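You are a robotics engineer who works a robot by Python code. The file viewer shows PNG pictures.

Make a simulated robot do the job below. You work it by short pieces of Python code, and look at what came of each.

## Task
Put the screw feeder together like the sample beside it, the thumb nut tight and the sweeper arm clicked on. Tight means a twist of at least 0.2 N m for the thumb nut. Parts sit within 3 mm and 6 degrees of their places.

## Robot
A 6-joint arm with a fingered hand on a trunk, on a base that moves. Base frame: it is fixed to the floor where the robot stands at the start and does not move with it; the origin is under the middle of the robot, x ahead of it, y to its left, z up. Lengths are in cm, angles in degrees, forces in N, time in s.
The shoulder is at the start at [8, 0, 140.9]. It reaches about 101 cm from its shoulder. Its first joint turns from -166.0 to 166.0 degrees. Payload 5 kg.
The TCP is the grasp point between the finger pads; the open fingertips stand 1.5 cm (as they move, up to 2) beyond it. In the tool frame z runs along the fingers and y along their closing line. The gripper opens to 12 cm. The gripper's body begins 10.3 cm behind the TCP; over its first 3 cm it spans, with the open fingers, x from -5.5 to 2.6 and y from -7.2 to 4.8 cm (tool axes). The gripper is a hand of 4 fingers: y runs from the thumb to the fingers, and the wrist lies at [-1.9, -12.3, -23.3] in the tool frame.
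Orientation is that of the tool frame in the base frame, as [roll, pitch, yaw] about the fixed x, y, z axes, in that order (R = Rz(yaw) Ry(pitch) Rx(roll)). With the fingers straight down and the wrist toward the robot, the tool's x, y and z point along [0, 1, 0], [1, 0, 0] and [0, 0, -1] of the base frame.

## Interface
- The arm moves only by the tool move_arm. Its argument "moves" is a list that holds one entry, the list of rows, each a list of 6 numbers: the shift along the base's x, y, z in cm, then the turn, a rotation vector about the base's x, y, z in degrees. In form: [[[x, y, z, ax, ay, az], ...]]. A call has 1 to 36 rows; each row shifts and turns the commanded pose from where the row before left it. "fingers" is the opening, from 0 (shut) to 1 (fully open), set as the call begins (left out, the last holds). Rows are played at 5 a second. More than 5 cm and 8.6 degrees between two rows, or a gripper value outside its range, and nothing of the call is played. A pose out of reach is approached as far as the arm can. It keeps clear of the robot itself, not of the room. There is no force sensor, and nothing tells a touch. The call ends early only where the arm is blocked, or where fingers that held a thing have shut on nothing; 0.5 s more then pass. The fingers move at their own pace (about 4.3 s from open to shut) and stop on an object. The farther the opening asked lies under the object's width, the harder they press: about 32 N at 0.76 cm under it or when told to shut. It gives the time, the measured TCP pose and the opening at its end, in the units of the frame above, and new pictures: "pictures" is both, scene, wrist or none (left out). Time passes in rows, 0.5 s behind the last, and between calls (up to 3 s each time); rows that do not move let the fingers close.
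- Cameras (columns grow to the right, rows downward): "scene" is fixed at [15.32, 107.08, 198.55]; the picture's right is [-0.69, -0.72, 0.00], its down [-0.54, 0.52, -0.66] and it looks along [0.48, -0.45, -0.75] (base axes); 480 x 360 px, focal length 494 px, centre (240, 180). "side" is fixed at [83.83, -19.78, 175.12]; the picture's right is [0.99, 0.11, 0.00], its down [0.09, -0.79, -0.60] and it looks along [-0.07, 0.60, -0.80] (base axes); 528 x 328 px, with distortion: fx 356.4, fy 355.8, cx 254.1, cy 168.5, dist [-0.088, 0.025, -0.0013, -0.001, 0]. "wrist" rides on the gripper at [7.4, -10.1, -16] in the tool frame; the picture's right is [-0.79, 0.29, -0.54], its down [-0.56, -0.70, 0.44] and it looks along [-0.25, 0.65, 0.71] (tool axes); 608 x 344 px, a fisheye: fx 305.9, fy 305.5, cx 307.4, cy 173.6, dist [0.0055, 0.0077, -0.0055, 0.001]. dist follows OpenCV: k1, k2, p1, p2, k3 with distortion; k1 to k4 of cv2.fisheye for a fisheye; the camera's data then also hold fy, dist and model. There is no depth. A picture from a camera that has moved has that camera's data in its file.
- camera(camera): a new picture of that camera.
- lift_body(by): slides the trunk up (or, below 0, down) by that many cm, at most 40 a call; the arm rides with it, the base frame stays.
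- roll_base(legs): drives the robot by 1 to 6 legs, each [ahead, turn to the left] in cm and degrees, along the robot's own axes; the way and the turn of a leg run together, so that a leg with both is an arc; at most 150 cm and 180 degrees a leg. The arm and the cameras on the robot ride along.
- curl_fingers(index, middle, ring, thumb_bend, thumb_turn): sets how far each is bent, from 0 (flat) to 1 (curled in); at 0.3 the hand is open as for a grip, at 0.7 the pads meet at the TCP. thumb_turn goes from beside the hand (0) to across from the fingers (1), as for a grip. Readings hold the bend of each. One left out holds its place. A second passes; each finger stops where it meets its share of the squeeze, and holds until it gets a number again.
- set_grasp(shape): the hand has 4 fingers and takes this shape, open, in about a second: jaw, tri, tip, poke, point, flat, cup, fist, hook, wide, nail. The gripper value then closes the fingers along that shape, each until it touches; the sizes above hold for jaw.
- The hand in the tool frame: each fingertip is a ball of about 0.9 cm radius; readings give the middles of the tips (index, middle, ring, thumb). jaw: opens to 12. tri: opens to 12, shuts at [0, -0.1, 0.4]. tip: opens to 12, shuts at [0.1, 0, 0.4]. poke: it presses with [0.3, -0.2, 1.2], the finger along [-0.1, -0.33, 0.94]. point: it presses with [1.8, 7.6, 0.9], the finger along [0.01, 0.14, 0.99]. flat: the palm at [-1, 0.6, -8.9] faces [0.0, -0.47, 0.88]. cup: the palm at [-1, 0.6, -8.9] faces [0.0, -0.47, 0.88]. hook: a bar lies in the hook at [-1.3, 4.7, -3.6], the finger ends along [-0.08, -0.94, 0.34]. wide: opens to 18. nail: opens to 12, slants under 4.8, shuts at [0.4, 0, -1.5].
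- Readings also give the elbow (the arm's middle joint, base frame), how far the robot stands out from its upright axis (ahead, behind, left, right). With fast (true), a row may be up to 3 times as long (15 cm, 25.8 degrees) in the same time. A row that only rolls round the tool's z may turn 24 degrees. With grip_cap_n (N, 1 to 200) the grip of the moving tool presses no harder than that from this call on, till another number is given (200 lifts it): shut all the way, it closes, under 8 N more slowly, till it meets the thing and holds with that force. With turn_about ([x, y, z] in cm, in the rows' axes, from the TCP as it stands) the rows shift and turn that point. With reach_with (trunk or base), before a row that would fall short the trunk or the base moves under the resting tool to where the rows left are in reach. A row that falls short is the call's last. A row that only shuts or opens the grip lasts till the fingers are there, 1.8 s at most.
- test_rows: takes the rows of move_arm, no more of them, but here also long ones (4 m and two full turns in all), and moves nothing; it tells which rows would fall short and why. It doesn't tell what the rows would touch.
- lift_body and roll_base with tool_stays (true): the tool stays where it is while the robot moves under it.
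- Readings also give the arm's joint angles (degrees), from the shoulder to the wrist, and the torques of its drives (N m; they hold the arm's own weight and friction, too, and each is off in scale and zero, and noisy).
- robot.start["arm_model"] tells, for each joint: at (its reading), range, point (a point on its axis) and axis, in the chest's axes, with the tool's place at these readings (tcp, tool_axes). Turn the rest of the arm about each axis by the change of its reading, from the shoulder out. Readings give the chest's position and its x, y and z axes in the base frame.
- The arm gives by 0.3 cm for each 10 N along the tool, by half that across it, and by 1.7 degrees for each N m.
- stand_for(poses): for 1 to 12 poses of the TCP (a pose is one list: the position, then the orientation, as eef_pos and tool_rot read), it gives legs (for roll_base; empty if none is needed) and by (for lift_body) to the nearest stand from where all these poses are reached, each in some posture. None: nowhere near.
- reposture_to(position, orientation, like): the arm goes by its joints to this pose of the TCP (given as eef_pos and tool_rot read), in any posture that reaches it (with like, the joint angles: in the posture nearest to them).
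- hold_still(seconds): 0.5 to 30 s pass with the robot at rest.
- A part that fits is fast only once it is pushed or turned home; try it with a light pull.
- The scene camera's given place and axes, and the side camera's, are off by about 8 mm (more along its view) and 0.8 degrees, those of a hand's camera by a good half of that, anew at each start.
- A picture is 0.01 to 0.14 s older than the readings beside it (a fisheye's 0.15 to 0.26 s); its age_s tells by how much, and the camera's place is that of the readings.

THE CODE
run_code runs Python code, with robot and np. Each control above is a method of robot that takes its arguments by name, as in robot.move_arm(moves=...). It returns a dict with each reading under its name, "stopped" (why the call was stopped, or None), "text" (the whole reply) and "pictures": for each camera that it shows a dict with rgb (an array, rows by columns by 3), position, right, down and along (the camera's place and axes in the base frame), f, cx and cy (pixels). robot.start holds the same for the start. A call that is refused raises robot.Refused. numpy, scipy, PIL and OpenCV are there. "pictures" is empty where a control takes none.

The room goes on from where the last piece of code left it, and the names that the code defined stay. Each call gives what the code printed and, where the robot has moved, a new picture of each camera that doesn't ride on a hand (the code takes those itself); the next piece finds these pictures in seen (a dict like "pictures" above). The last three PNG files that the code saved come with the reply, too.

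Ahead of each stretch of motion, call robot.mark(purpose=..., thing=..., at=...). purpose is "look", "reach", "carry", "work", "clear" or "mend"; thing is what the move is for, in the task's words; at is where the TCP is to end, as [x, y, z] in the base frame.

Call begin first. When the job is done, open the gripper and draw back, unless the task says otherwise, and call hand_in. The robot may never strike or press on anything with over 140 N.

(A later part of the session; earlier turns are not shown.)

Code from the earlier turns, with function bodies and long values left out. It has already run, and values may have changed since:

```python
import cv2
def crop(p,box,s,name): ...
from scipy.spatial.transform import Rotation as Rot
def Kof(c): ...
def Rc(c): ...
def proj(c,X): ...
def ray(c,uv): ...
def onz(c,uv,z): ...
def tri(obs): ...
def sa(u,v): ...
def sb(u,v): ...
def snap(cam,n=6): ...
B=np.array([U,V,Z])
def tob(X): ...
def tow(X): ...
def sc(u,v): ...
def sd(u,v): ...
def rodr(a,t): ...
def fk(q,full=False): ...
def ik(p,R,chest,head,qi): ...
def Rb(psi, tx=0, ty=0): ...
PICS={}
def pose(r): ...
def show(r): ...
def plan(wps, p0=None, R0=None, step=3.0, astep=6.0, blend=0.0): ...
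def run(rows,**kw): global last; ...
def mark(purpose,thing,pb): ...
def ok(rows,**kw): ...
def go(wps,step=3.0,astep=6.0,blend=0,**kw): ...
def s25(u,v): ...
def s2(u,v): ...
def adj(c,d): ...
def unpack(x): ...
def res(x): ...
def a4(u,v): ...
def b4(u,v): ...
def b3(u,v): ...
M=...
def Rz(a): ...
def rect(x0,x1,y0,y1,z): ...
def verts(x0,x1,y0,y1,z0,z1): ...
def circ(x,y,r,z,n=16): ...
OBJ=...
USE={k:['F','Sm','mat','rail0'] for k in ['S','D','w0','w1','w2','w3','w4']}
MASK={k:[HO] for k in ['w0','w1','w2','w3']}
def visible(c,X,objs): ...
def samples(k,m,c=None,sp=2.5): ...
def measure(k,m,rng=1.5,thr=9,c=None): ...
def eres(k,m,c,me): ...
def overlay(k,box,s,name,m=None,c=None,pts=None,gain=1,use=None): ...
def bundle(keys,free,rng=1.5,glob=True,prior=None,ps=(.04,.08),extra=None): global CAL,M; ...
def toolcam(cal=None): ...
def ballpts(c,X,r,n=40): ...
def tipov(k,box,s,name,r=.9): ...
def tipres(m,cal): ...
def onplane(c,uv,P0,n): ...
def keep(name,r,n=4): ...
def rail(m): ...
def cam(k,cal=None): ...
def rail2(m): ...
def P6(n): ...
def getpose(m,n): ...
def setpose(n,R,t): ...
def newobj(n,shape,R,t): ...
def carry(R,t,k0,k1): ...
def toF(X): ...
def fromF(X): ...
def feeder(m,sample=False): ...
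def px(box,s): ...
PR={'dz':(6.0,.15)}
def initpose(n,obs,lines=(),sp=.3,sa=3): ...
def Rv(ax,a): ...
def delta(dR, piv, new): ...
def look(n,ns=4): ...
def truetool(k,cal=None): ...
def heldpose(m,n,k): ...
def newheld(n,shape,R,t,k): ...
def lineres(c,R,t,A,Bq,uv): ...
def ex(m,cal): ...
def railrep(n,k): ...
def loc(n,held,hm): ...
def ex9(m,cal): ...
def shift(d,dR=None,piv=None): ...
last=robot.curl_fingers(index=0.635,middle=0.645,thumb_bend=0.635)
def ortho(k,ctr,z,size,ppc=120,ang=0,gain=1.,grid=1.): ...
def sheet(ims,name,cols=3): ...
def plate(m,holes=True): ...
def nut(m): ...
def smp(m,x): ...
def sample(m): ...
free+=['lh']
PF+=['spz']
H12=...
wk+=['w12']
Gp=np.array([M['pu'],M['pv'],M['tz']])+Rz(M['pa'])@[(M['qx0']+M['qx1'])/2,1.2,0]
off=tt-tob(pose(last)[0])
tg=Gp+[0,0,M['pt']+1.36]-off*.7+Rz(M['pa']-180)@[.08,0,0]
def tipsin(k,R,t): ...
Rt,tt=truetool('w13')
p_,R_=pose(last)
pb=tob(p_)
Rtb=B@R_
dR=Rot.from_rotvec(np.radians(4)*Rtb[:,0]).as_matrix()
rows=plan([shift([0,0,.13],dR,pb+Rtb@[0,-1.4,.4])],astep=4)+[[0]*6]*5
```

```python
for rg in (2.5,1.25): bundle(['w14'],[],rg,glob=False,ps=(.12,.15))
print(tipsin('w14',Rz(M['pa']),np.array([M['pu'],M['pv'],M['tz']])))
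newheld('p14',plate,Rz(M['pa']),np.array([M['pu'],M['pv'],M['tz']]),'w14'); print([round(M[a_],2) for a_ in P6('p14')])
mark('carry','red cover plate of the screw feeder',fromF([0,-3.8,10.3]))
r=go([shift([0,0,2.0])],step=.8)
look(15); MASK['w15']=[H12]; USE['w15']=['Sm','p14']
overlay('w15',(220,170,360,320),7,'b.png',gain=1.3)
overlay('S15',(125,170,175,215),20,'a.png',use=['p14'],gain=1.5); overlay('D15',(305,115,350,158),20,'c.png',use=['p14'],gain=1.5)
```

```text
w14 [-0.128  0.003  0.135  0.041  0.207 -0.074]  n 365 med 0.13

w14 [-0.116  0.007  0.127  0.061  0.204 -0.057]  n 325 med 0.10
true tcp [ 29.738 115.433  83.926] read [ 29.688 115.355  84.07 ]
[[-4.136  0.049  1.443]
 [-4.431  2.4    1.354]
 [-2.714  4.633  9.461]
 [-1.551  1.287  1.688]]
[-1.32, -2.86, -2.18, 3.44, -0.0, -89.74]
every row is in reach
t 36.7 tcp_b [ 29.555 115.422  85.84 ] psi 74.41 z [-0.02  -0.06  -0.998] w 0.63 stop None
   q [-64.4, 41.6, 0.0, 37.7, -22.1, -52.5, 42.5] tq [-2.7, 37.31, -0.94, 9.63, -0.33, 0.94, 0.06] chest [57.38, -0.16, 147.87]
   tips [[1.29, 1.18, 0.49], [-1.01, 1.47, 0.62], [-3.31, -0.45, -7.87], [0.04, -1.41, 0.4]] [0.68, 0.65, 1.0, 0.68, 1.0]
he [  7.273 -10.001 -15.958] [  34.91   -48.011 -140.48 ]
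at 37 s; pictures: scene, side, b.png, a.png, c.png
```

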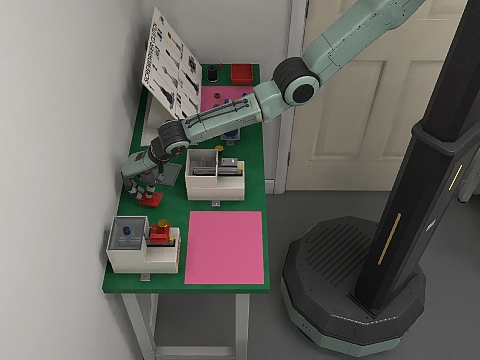

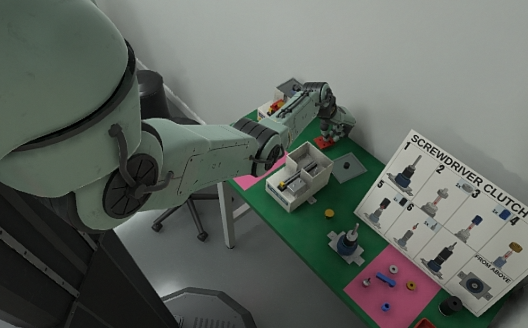

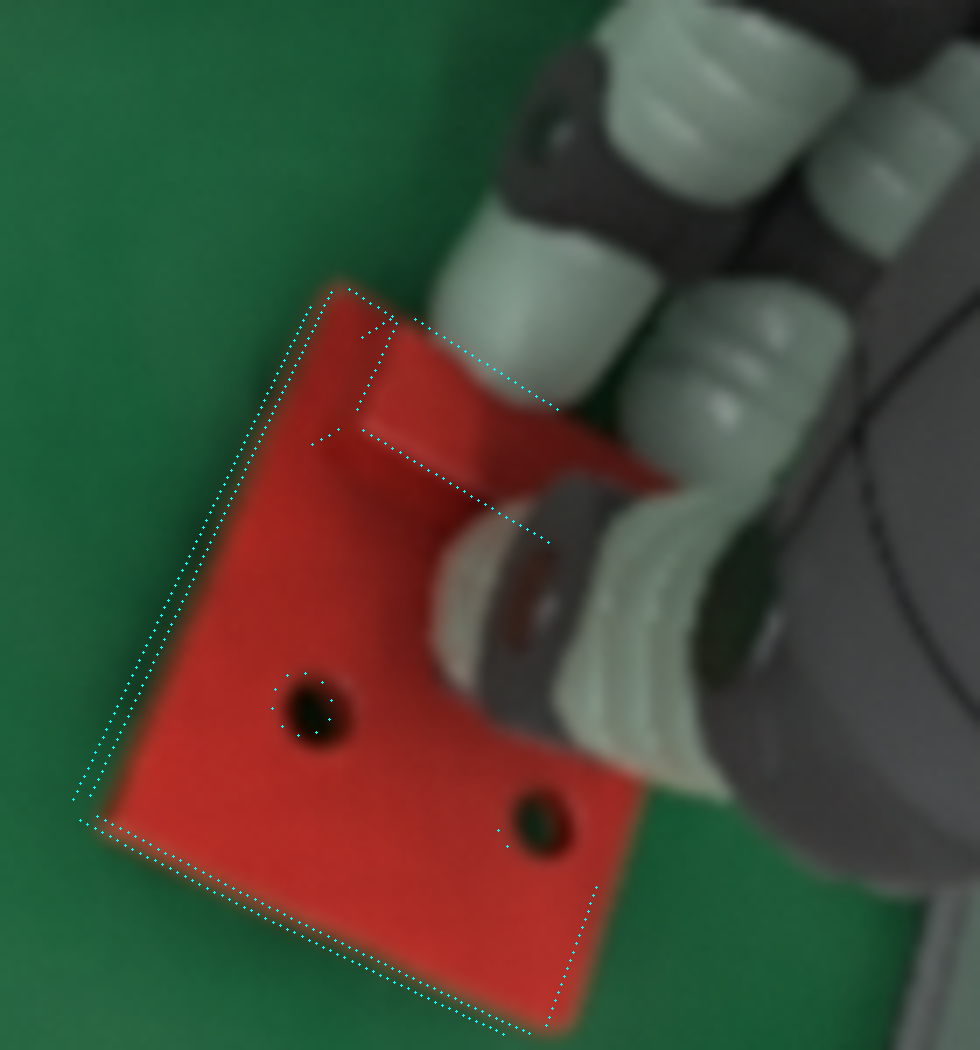

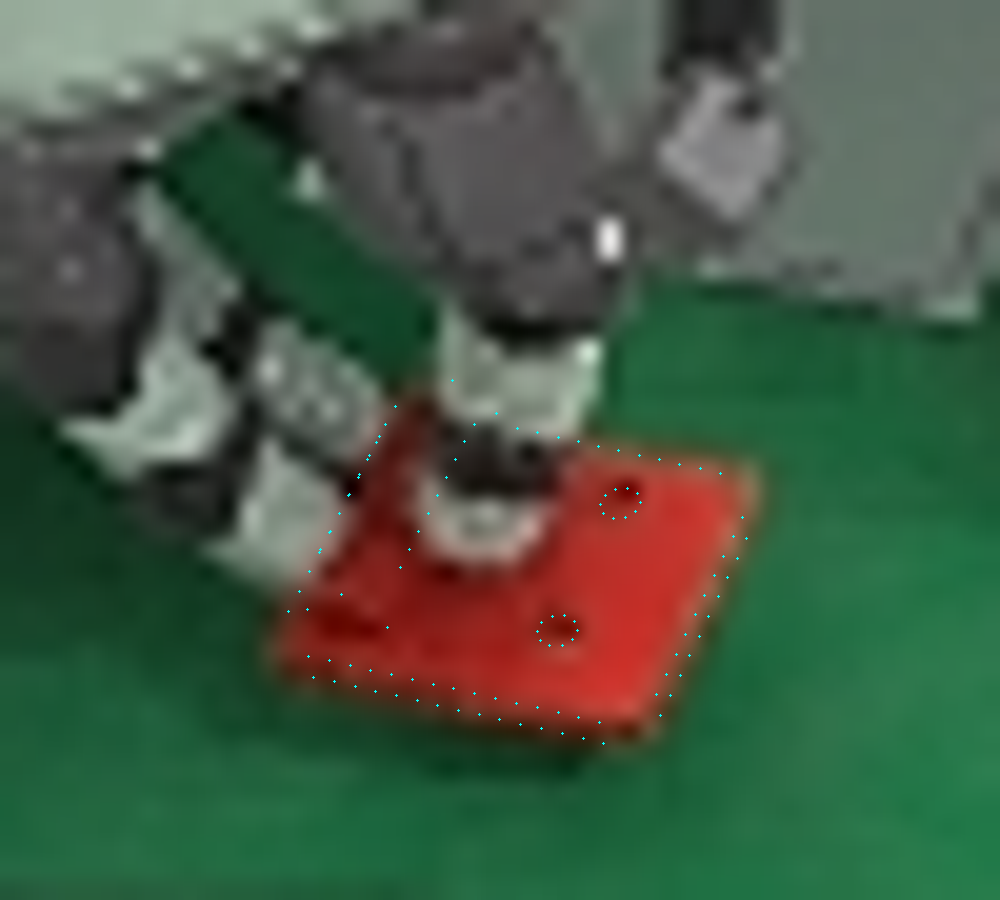

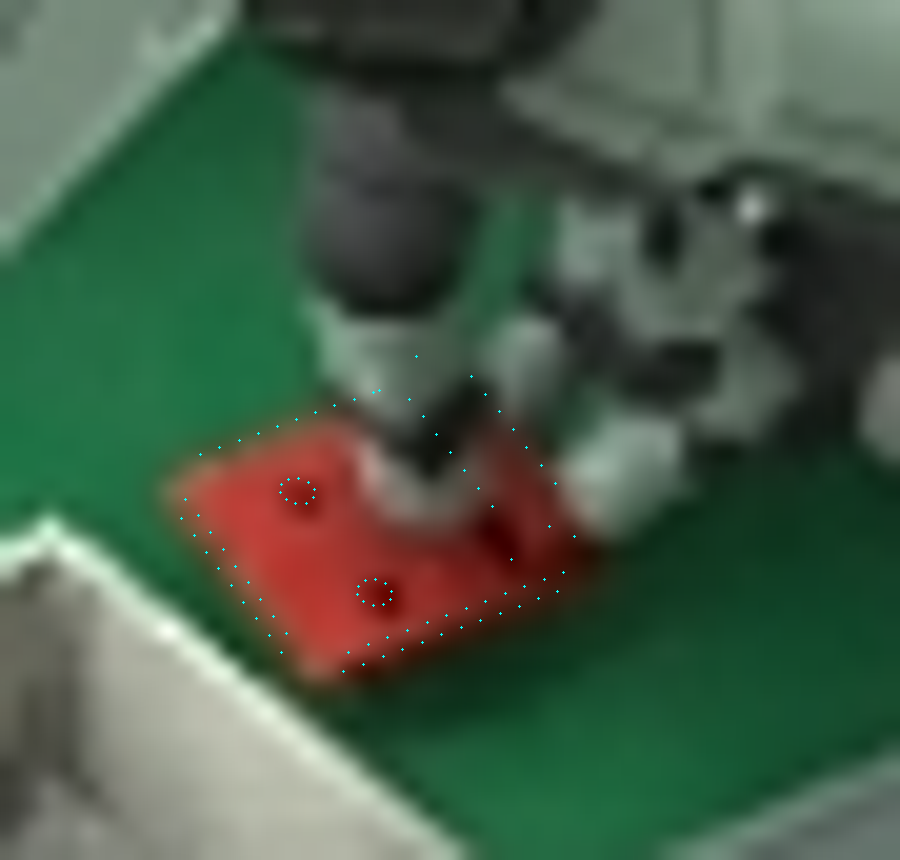

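```python
H15=np.array([(1520,860),(1280,860),(1140,640),(1000,730),(880,755),(725,692),(696,660),(705,605),(760,585),(695,540),(730,440),(830,330),(1000,210),(1100,220),(1250,300),(1400,335),(1520,430)])/2.5
USE['w15']=['Sm']; MASK['w15']=[H15]
for rg in (2.5,1.25): bundle(['w15'],[],rg,glob=False,ps=(.12,.15))
newheld('ph',plate,*heldpose(M,'p14','w15'),'w15'); OBJ['ph']=lambda m,k: heldpose(m,'ph',k)+plate(m,k[0]=='w')
USE['w15']=['Sm','ph']; USE['S15']=USE['D15']=['ph']
MASK['S15']=[np.array([(0,0),(620,0),(620,420),(570,560),(480,580),(400,520),(330,590),(250,600),(0,500)])/20+[125,170]]
MASK['D15']=[np.array([(290,0),(900,0),(900,560),(570,550),(500,420),(480,530),(400,530),(330,420)])/20+[305,115]]
pr={a_:(M[a_],s_) for a_,s_ in zip(P6('ph'),(.2,.2,.15,3,3,3))}
for rg in (3,1.5,1.25): bundle(['w15','S15','D15'],P6('ph'),rg,glob=False,ps=(.12,.15),prior=pr)
R,t=heldpose(M,'ph','w15'); print(R)
overlay('w15',(220,170,360,320),7,'b.png',gain=1.3)
def place(n,k,Rn,tn):
    R,t=heldpose(M,n,k); return delta(Rn@R.T,t,tn)
wF=place('ph','w15',Rz(M['fa']),fromF([2.74,-5.1,11.0])); print(wF[0],B@wF[1])
p_,R_=pose(last); pb=tob(p_)
rows=plan([(pb+[0,-1,9],B.T@Rz(12)@B@R_),([32,104,98.5],Rb(130,3)),(wF[0]+[-.3,0,3.5],wF[1]),wF],step=2.2,astep=6,blend=2); print(len(rows),ok(rows))
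print(tob(p_+np.cumsum(np.array(rows)[:,:3],0)))
```

```text
w15 [ 0.012  0.046  0.101  0.011  0.024 -0.05 ]  n 159 med 0.05

w15 [-0.01   0.06   0.139 -0.013 -0.003 -0.024]  n 240 med 0.05
phx=-1.183(0.031) phy=-2.862(0.032) phz=-2.133(0.080) pha=7.037(1.374) phb=-1.487(1.054) phc=-87.454(0.464)
w15 [-0.021  0.061  0.144 -0.009  0.01  -0.026]  n 374 med 0.08
phx=-1.175(0.030) phy=-2.870(0.031) phz=-2.120(0.075) pha=6.482(1.212) phb=-1.242(0.963) phc=-87.416(0.432)
w15 [-0.023  0.061  0.146 -0.008  0.012 -0.026]  n 382 med 0.07
phx=-1.173(0.030) phy=-2.868(0.031) phz=-2.120(0.075) pha=6.515(1.233) phb=-1.167(0.964) phc=-87.493(0.438)
w15 [-0.022  0.061  0.145 -0.008  0.011 -0.026]  n 375 med 0.07
[[-0.226  0.974 -0.031]
 [-0.973 -0.227 -0.044]
 [-0.05   0.02   0.999]]
[35.148 90.608 94.837] [[-0.044 -0.993  0.112]
 [-0.999  0.042 -0.026]
 [ 0.021 -0.113 -0.993]]
every row is in reach
23 True
[[ 29.555 115.306  86.884]
 [ 29.555 115.145  88.336]
 [ 29.555 114.933  90.242]
 [ 29.573 114.632  92.283]
 [ 29.667 114.058  93.993]
 [ 29.881 113.059  95.102]
 [ 30.184 111.744  95.763]
 [ 30.516 110.325  96.279]
 [ 30.851 108.896  96.781]
 [ 31.187 107.468  97.282]
 [ 31.522 106.03   97.765]
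 [ 31.862 104.55   98.16 ]
 [ 32.209 102.988  98.386]
 [ 32.563 101.35   98.454]
 [ 32.919  99.677  98.447]
 [ 33.277  97.996  98.427]
 [ 33.634  96.316  98.407]
 [ 33.991  94.636  98.386]
 [ 34.342  93.019  98.284]
 [ 34.659  91.696  97.848]
 [ 34.902  90.921  96.936]
 [ 35.054  90.649  95.83 ]
 [ 35.148  90.608  94.837]]
at 37 s; pictures: scene, side, b.png
```

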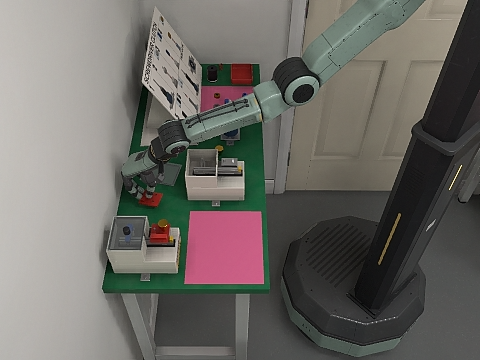

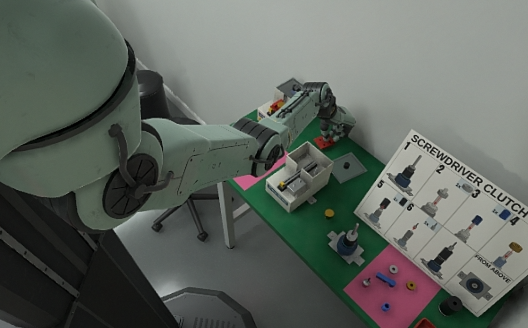

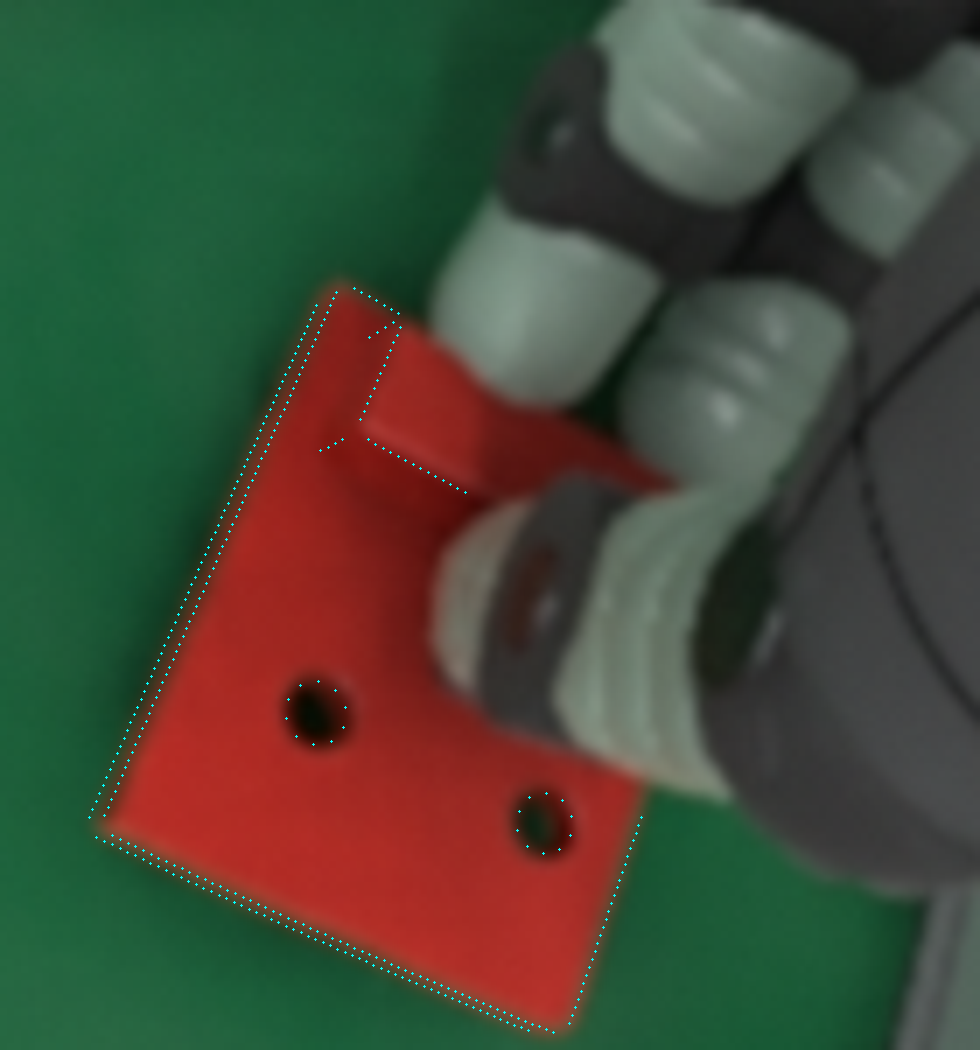

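```python
wF=place('ph','w15',Rz(M['fa']),fromF([2.74,-5.1,10.5]))
rows=plan([(pb+[0,-1,9],B.T@Rz(12)@B@R_),([32,104,98],Rb(130,3)),(wF[0]+[-.3,0,3.6],wF[1]),wF],step=2.2,astep=6,blend=2); assert ok(rows)
r=run(rows)
def silh(n,k,grow=4):
    R,t,E,Bx=OBJ[n](M,k); uv=proj(cam(k),E.reshape(-1,3)@R.T+t); 
    uv=np.concatenate([uv+d for d in ([grow,0],[-grow,0],[0,grow],[0,-grow])]); return cv2.convexHull(uv.astype(np.float32))[:,0]
def loc(n,held,H=None,use=('F','mat','railF'),extra=[]):
    H=H15 if H is None else H
    look(n); k='w%s'%n; MASK[k]=[H]+([silh(held,k,6)] if held else [])+extra; USE[k]=list(use)
    for rg in (2.5,1.25): bundle([k],[],rg,glob=False,ps=(.1,.15))
    MASK[k]=[H]; USE[k]=USE[k]+([held] if held else [])
loc(16,'ph')
STUD=np.array([2.73,-5.04,9.42]); PIN=np.array([2.745,-2.5,9.03])
def prep(n,k):
    R,t=heldpose(M,n,k); print('hole1',toF(t),'hole2',toF(t+R@[0,M['hd'],0]),'up',R[:,2],'true tcp',truetool(k)[1])
prep('ph','w16')
overlay('w16',(180,160,380,344),6,'a.png',pts=fromF([STUD,PIN]))
overlay('S16',(205,135,255,180),20,'b.png',use=['ph'],gain=1.3); overlay('D16',(265,150,315,200),20,'c.png',use=['ph'],gain=1.3)
```

```text
every row is in reach
t 41.8 tcp_b [35.289 90.451 94.31 ] psi 177.62 z [ 0.114 -0.022 -0.993] w 0.56 stop None
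   q [-50.0, 15.8, 0.0, 96.0, 31.9, -106.8, -73.4] tq [-2.28, 23.93, -1.26, 9.06, 0.88, 0.06, 0.0] chest [57.39, -0.17, 147.87]
   tips [[1.07, 1.21, 0.52], [-1.1, 1.19, 0.4], [-3.31, -0.45, -7.87], [0.14, -1.45, 0.41]] [0.68, 0.68, 1.0, 0.69, 1.0]
he [  7.006 -10.184 -15.935] [  34.778  -48.288 -140.516]

w16 [-0.014  0.049  0.077  0.261 -0.037 -0.05 ]  n 451 med 0.15

w16 [-0.028  0.028  0.063  0.23  -0.012 -0.067]  n 447 med 0.14
hole1 [ 2.87  -5.274 10.552] hole2 [ 2.861 -2.76  10.557] up [ 0.002 -0.002  1.   ] true tcp [35.26  90.534 94.24 ]
at 42 s; pictures: scene, side, a.png, b.png, c.png
```

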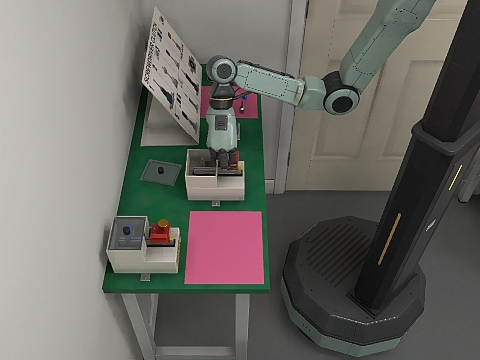

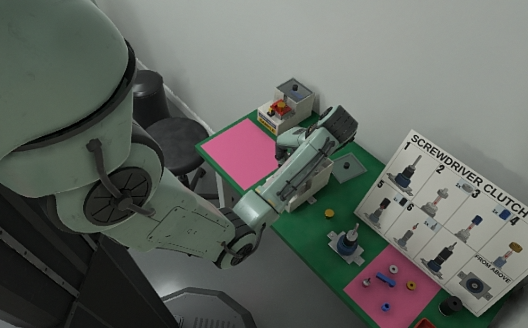

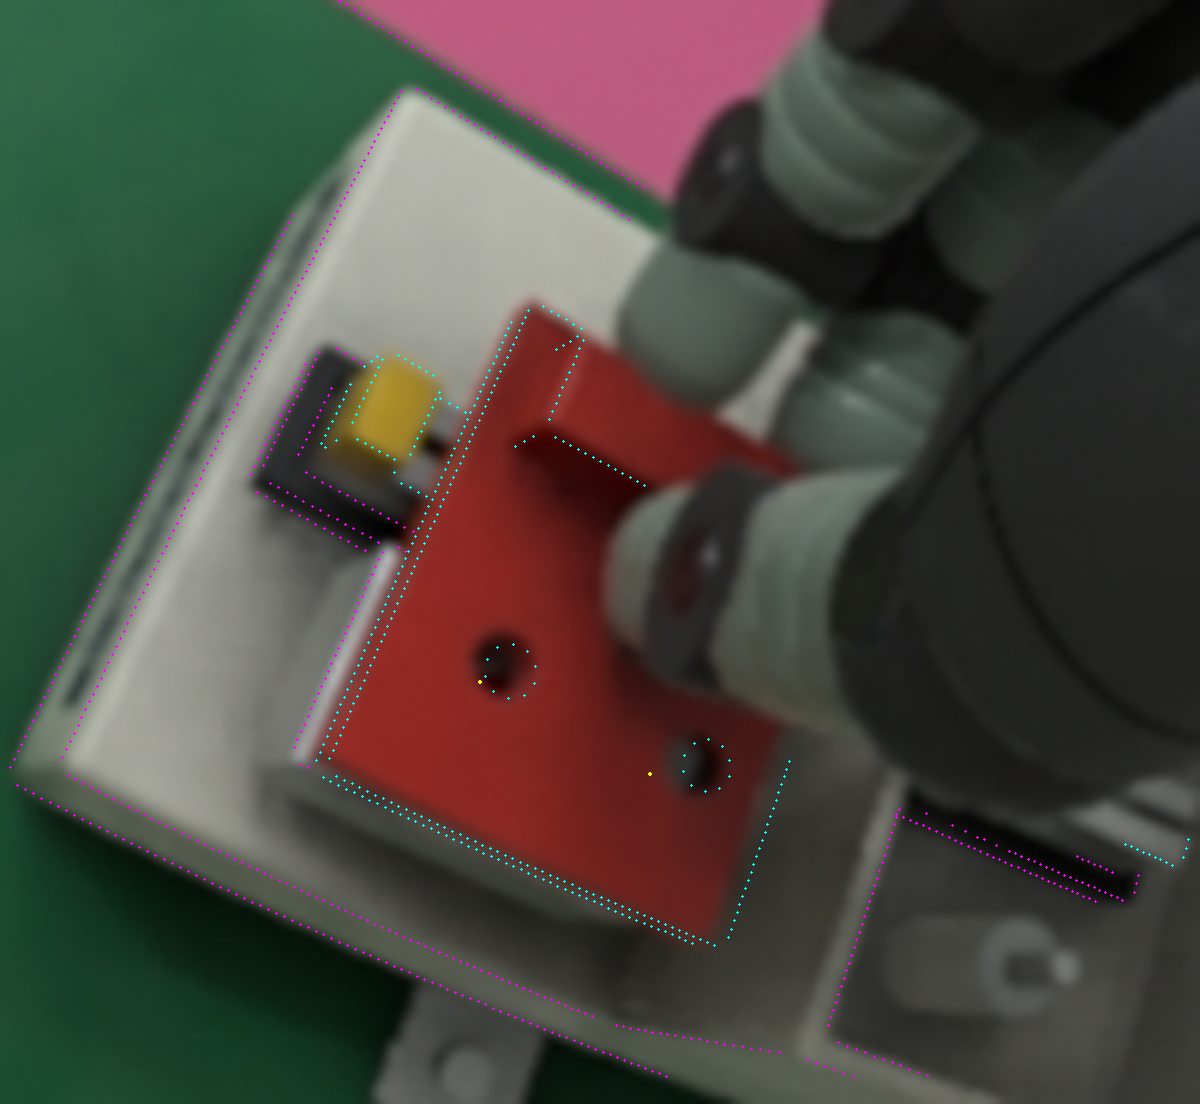

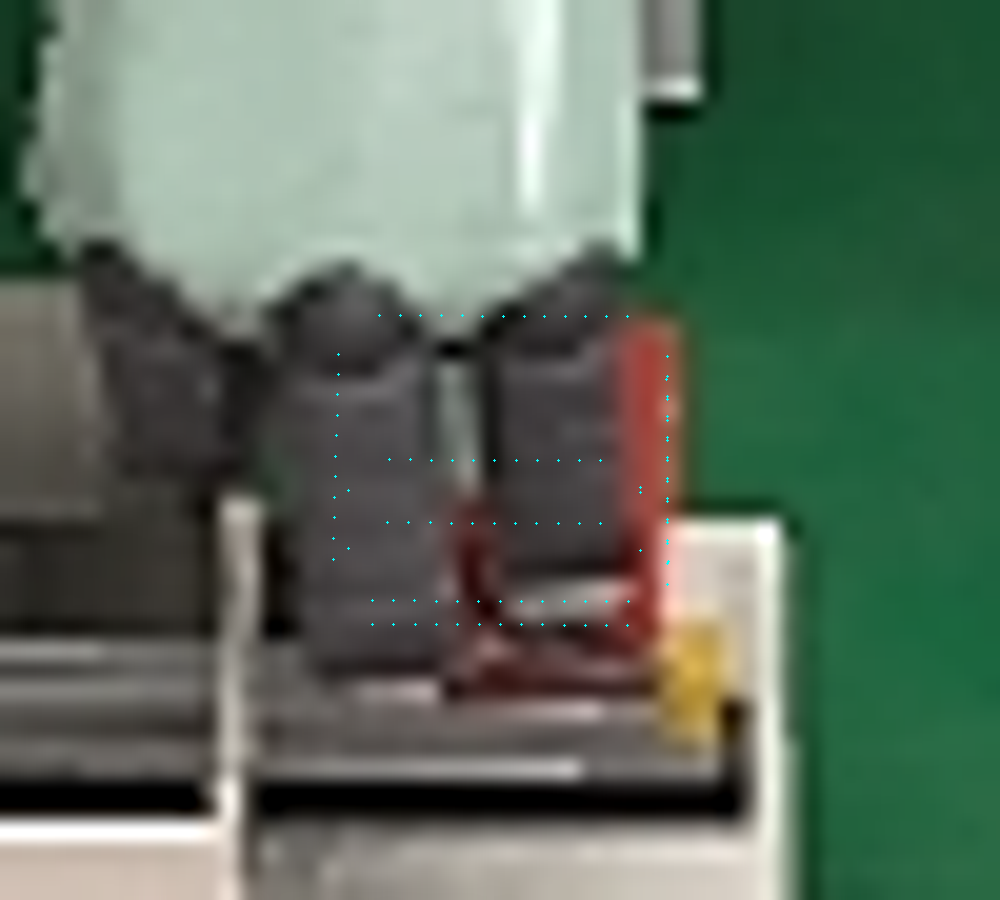

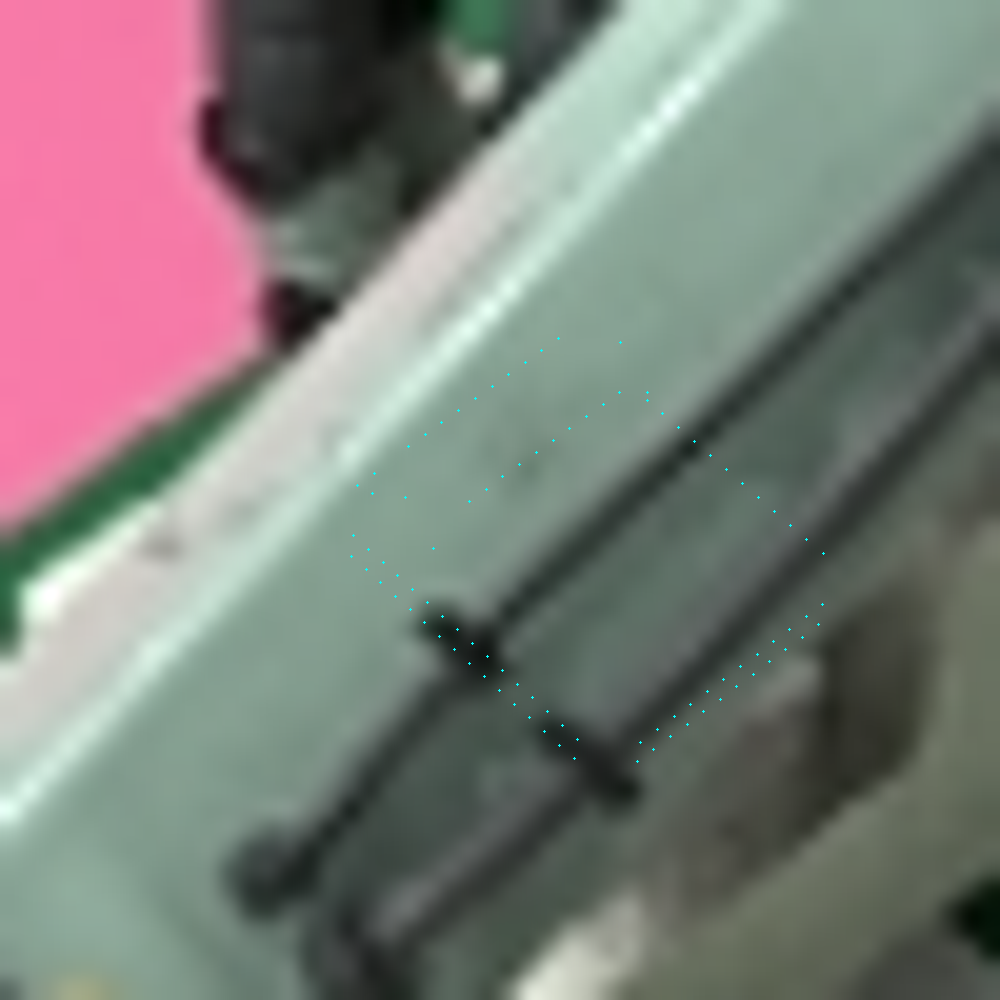

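```python
def refit(n,keys,sg=(.1,.1,.05,1.5,1.5,2),rgs=(2,1.25),ps=(.1,.15)):
    pr={a_:(M[a_],s_) for a_,s_ in zip(P6(n),sg)}
    for rg in rgs: bundle(keys,P6(n),rg,glob=False,ps=ps,prior=pr)
refit('ph',['w16']); prep('ph','w16')
overlay('w16',(180,160,380,344),6,'a.png',pts=fromF([STUD,PIN]))
PA=M['fa']-np.degrees(np.arctan2(PIN[0]-STUD[0],PIN[1]-STUD[1]))*.5
r=go([place('ph','w16',Rz(PA),fromF([2.735,-5.03,9.75]))],step=.35,astep=1.5)
loc(17,'ph'); prep('ph','w17'); refit('ph',['w17'],sg=(.05,.05,.03,1,1,1)); prep('ph','w17')
overlay('w17',(220,200,330,330),9,'b.png',pts=fromF([STUD,PIN]),gain=1.5)
overlay('S17',(205,135,255,180),20,'c.png',use=['ph'],gain=1.3)
```

```text
phx=-1.251(0.019) phy=-2.841(0.026) phz=-2.126(0.046) pha=5.828(1.189) phb=-1.484(1.113) phc=-88.611(0.446)
w16 [-0.025  0.042  0.08   0.254 -0.023 -0.057]  n 574 med 0.16
phx=-1.251(0.019) phy=-2.826(0.026) phz=-2.123(0.046) pha=6.285(1.241) phb=-1.441(1.135) phc=-88.589(0.439)
w16 [-0.038  0.021  0.056  0.22   0.004 -0.071]  n 584 med 0.15
hole1 [ 2.828 -5.357 10.549] hole2 [ 2.868 -2.843 10.567] up [-0.002 -0.007  1.   ] true tcp [35.263 90.527 94.245]
every row is in reach
t 43.3 tcp_b [35.194 90.885 93.51 ] psi 178.76 z [ 0.111 -0.027 -0.993] w 0.56 stop None
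   q [-50.1, 16.4, 0.0, 93.7, 31.9, -106.2, -74.8] tq [-2.09, 24.57, -1.55, 9.38, 0.82, 0.01, 0.05] chest [57.4, -0.15, 147.87]
   tips [[1.07, 1.21, 0.52], [-1.1, 1.19, 0.4], [-3.31, -0.45, -7.87], [0.14, -1.45, 0.41]] [0.68, 0.68, 1.0, 0.69, 1.0]
he [  7.184 -10.038 -15.95 ] [  34.572  -47.956 -140.65 ]

w17 [-0.081 -0.05   0.113 -0.045  0.125  0.138]  n 484 med 0.18

w17 [-0.096 -0.055  0.113 -0.052  0.15   0.13 ]  n 474 med 0.17
hole1 [ 2.731 -4.945  9.696] hole2 [ 2.738 -2.431  9.698] up [-0.001 -0.001  1.   ] true tcp [35.15  90.91  93.386]
phx=-1.283(0.019) phy=-2.809(0.020) phz=-2.127(0.028) pha=6.299(0.904) phb=-1.947(0.859) phc=-89.100(0.412)
w17 [-0.112 -0.045  0.122 -0.038  0.168  0.141]  n 619 med 0.20
phx=-1.279(0.019) phy=-2.808(0.020) phz=-2.124(0.028) pha=6.499(0.912) phb=-1.765(0.861) phc=-89.155(0.405)
w17 [-0.101 -0.054  0.111 -0.052  0.158  0.131]  n 591 med 0.18
hole1 [ 2.715 -4.975  9.693] hole2 [ 2.748 -2.462  9.71 ] up [ 0.002 -0.007  1.   ] true tcp [35.153 90.907 93.386]
at 43 s; pictures: scene, side, a.png, b.png, c.png
```

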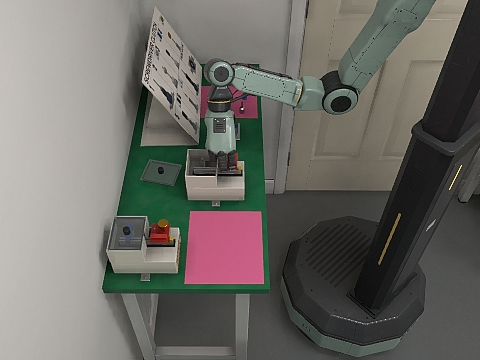

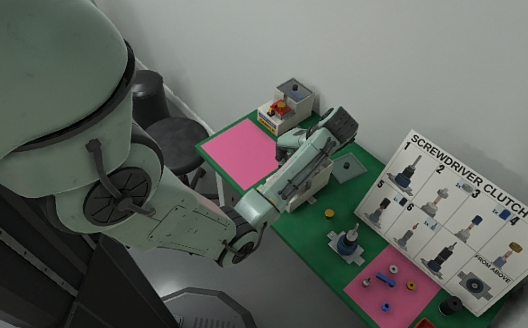

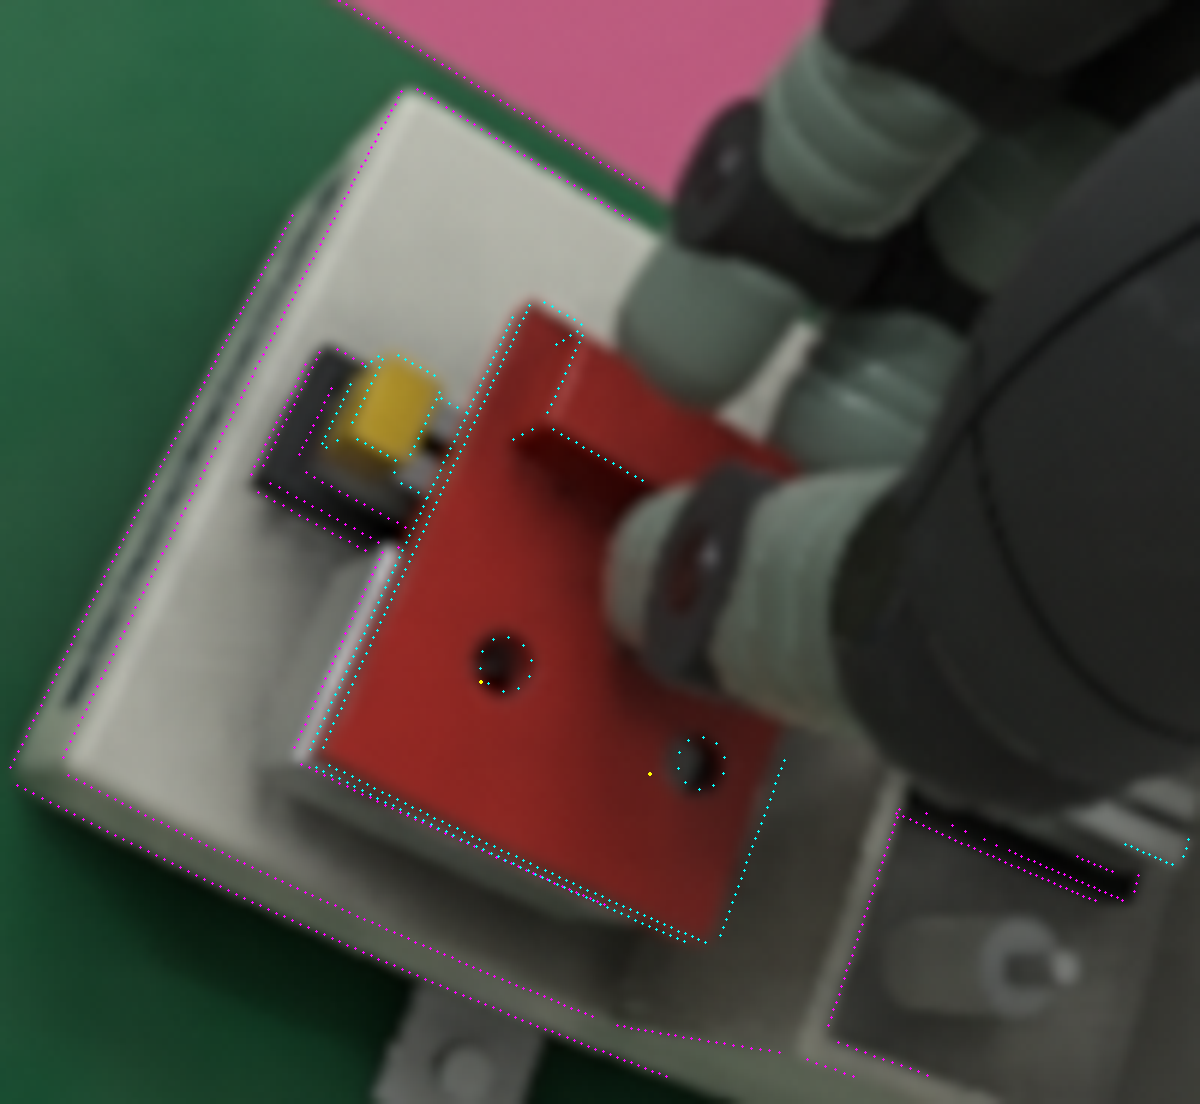

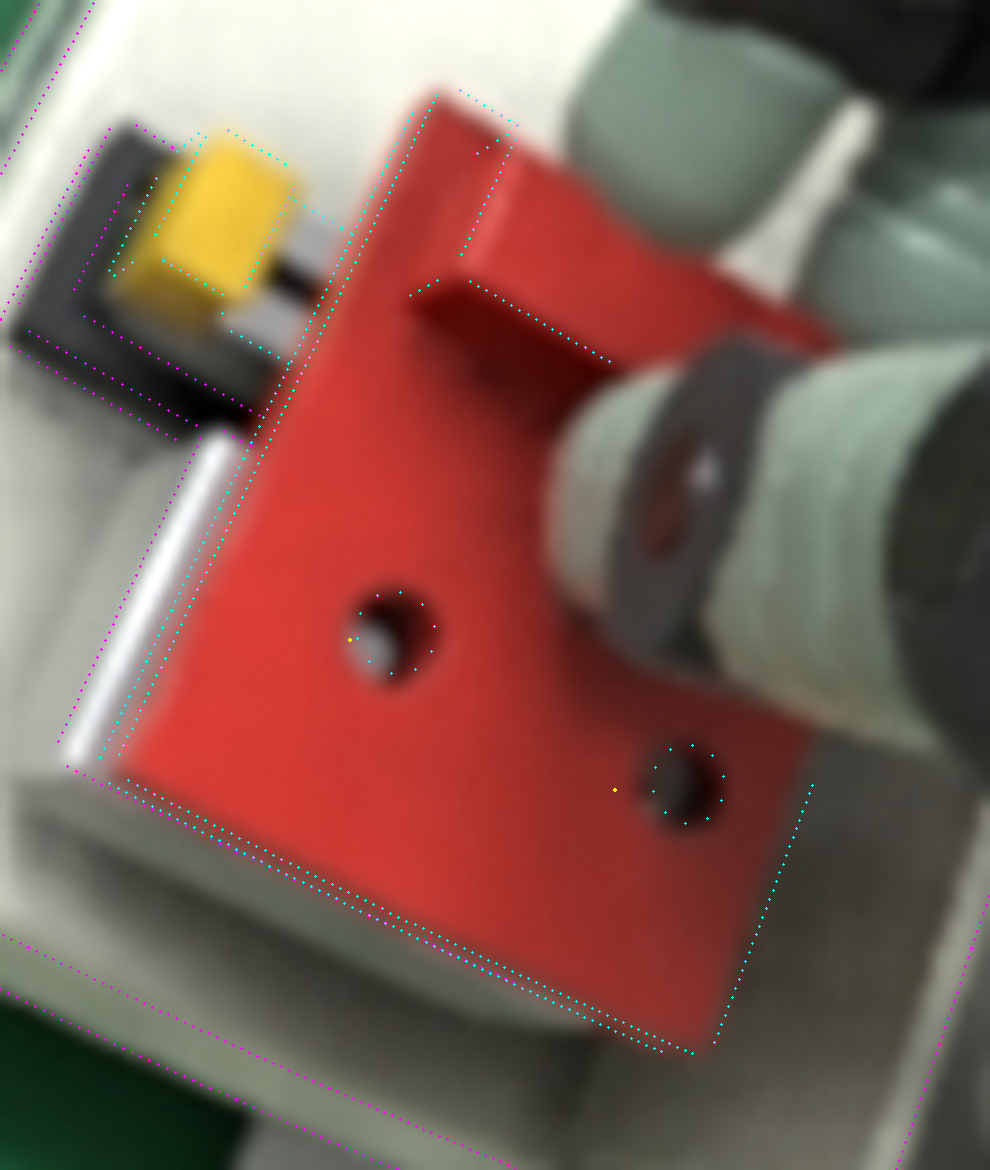

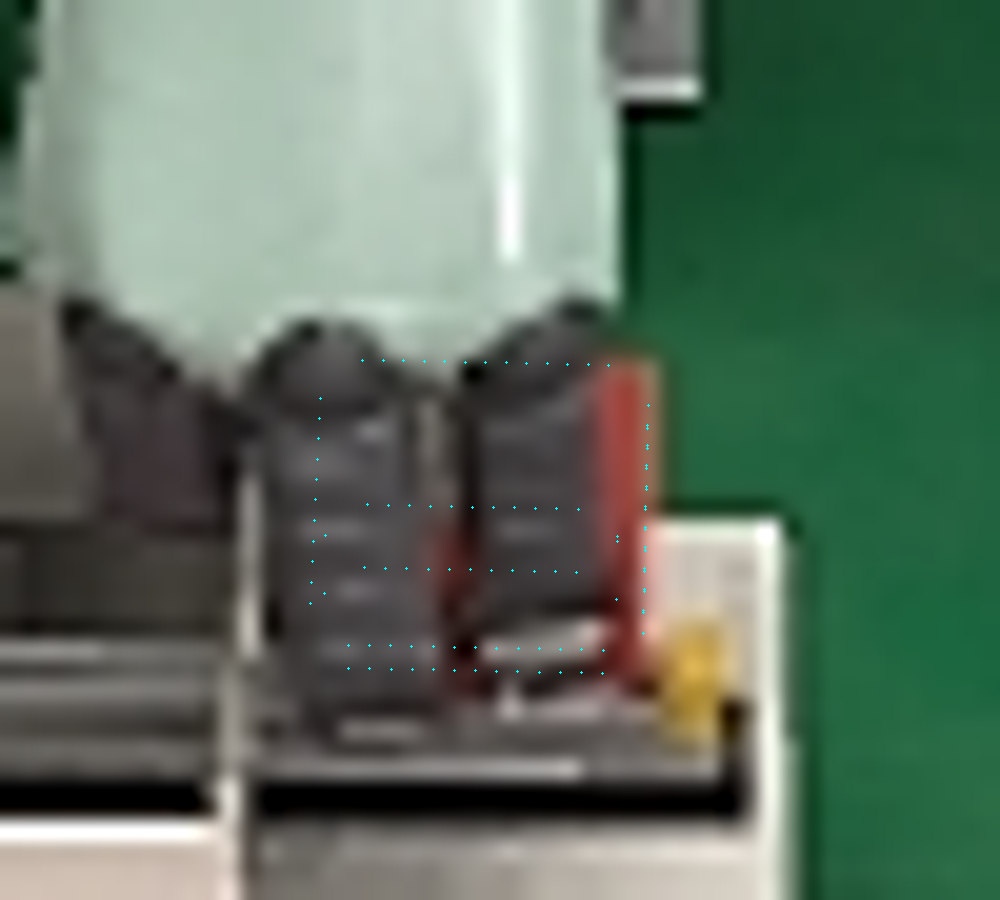

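```python
R,t=heldpose(M,'ph','w17')
r=go([shift([.03,0,-.6],Rz(.3),t)],step=.25,astep=1.5)
loc(18,'ph'); prep('ph','w18')
overlay('w18',(220,200,330,330),9,'b.png',pts=fromF([STUD,PIN]),gain=1.5)
crop(np.clip(PICS['w18']['f32']*2,0,255).astype(np.uint8),(245,255,315,305),16,'a.png')
```

```text
every row is in reach
t 44.5 tcp_b [35.195 90.928 92.91 ] psi 178.46 z [ 0.114 -0.028 -0.993] w 0.56 stop None
   q [-50.2, 16.2, 0.0, 93.1, 31.7, -105.3, -75.2] tq [-2.19, 24.76, -1.09, 8.83, 1.01, 0.05, 0.11] chest [57.38, -0.18, 147.87]
   tips [[1.07, 1.21, 0.52], [-1.1, 1.19, 0.4], [-3.31, -0.45, -7.87], [0.14, -1.45, 0.41]] [0.68, 0.68, 1.0, 0.69, 1.0]
he [  7.23  -10.022 -16.093] [  34.859  -48.212 -140.352]

w18 [-0.028  0.032  0.024  0.326 -0.165 -0.02 ]  n 433 med 0.16

w18 [-0.08   0.011  0.031  0.298 -0.084 -0.051]  n 455 med 0.17
hole1 [ 2.694 -5.01   9.189] hole2 [ 2.72  -2.496  9.2  ] up [ 0.002 -0.004  1.   ] true tcp [35.127 90.869 92.877]
at 45 s; pictures: scene, side, b.png, a.png
```

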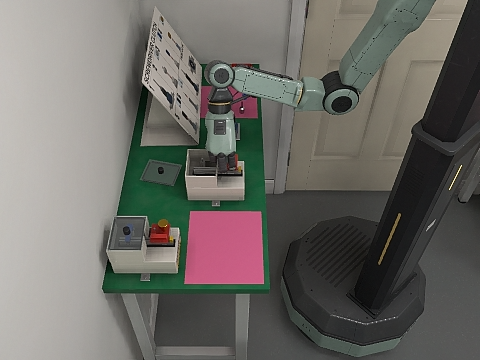

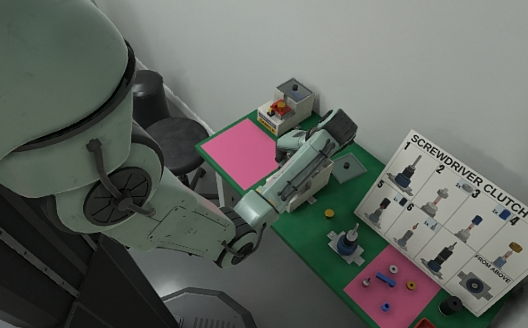

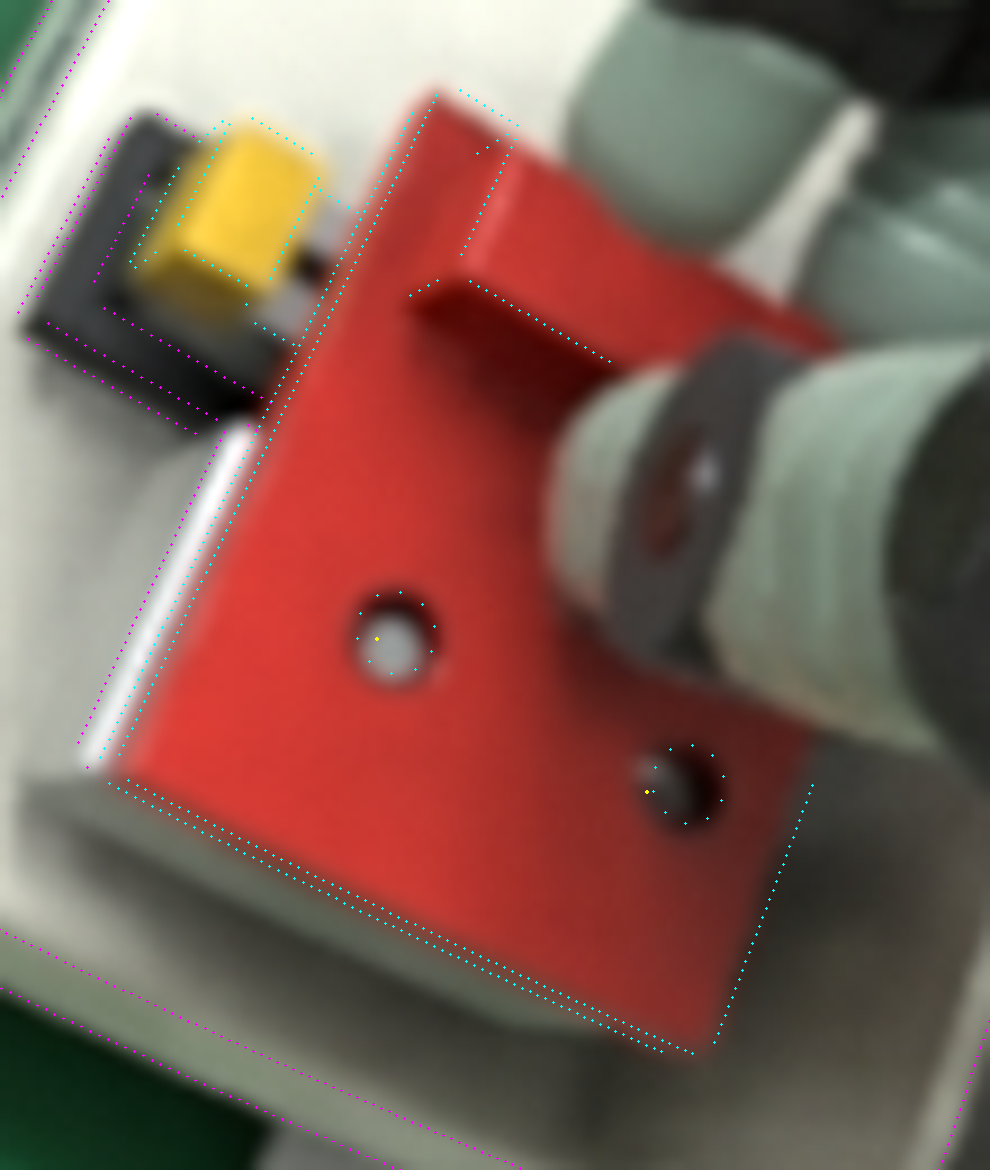

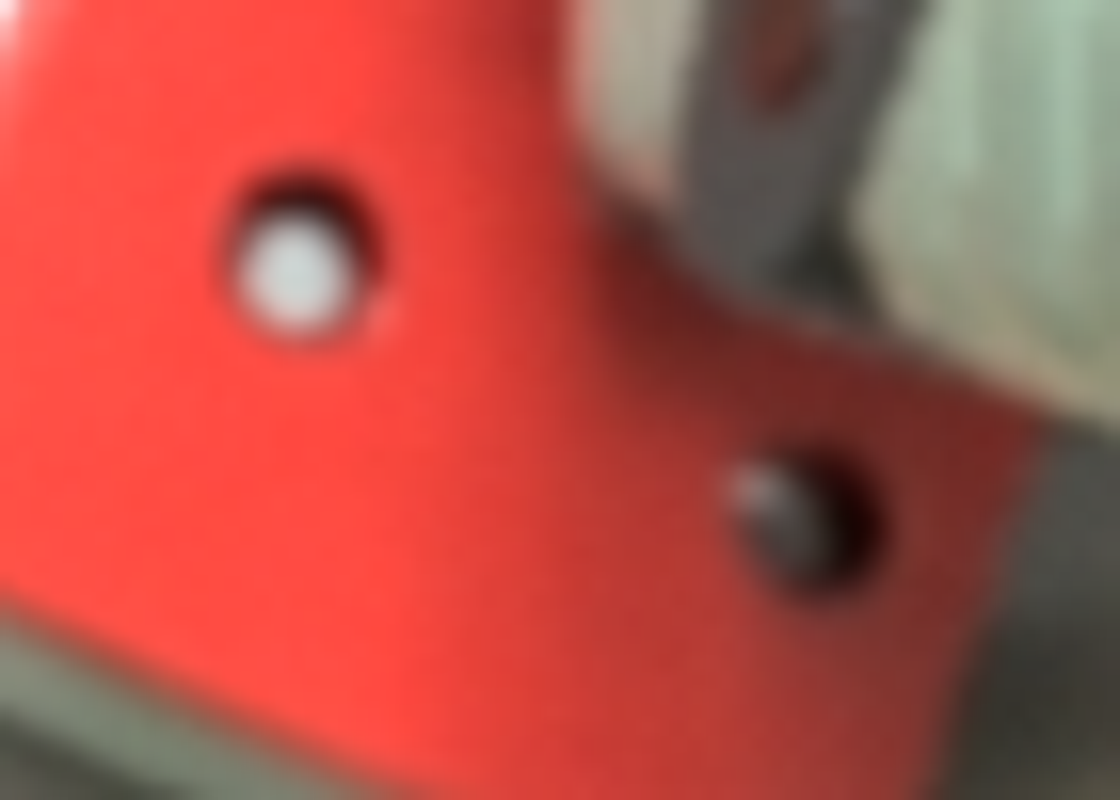

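```python
r=go([shift([.04,.05,-.25]),shift([.04,.05,-1.0])],step=.25,astep=1.5)
loc(19,'ph'); prep('ph','w19')
overlay('w19',(220,200,330,330),9,'b.png',pts=fromF([STUD,PIN]),gain=1.5)
overlay('S19',(205,135,255,180),20,'c.png',use=['ph'],gain=1.3)
```

```text
every row is in reach
t 46.0 tcp_b [35.123 90.873 92.19 ] psi 178.52 z [ 0.111 -0.022 -0.994] w 0.59 stop None
   q [-50.1, 16.0, 0.0, 92.1, 31.6, -104.2, -76.0] tq [-2.15, 20.48, -1.41, 6.05, 0.43, 0.44, -0.14] chest [57.3, -0.27, 147.94]
   tips [[1.07, 1.21, 0.52], [-1.1, 1.19, 0.4], [-3.31, -0.45, -7.87], [0.14, -1.45, 0.41]] [0.68, 0.69, 1.0, 0.69, 1.0]
he [  7.187 -10.205 -16.017] [  34.666  -48.183 -140.532]

w19 [-0.007  0.069  0.068  0.194 -0.141 -0.034]  n 452 med 0.18

w19 [-0.02   0.062  0.066  0.183 -0.121 -0.045]  n 460 med 0.15
hole1 [ 2.714 -4.963  8.406] hole2 [ 2.739 -2.449  8.428] up [ 0.003 -0.009  1.   ] true tcp [35.148 90.907 92.103]
at 46 s; pictures: scene, side, b.png, c.png
```

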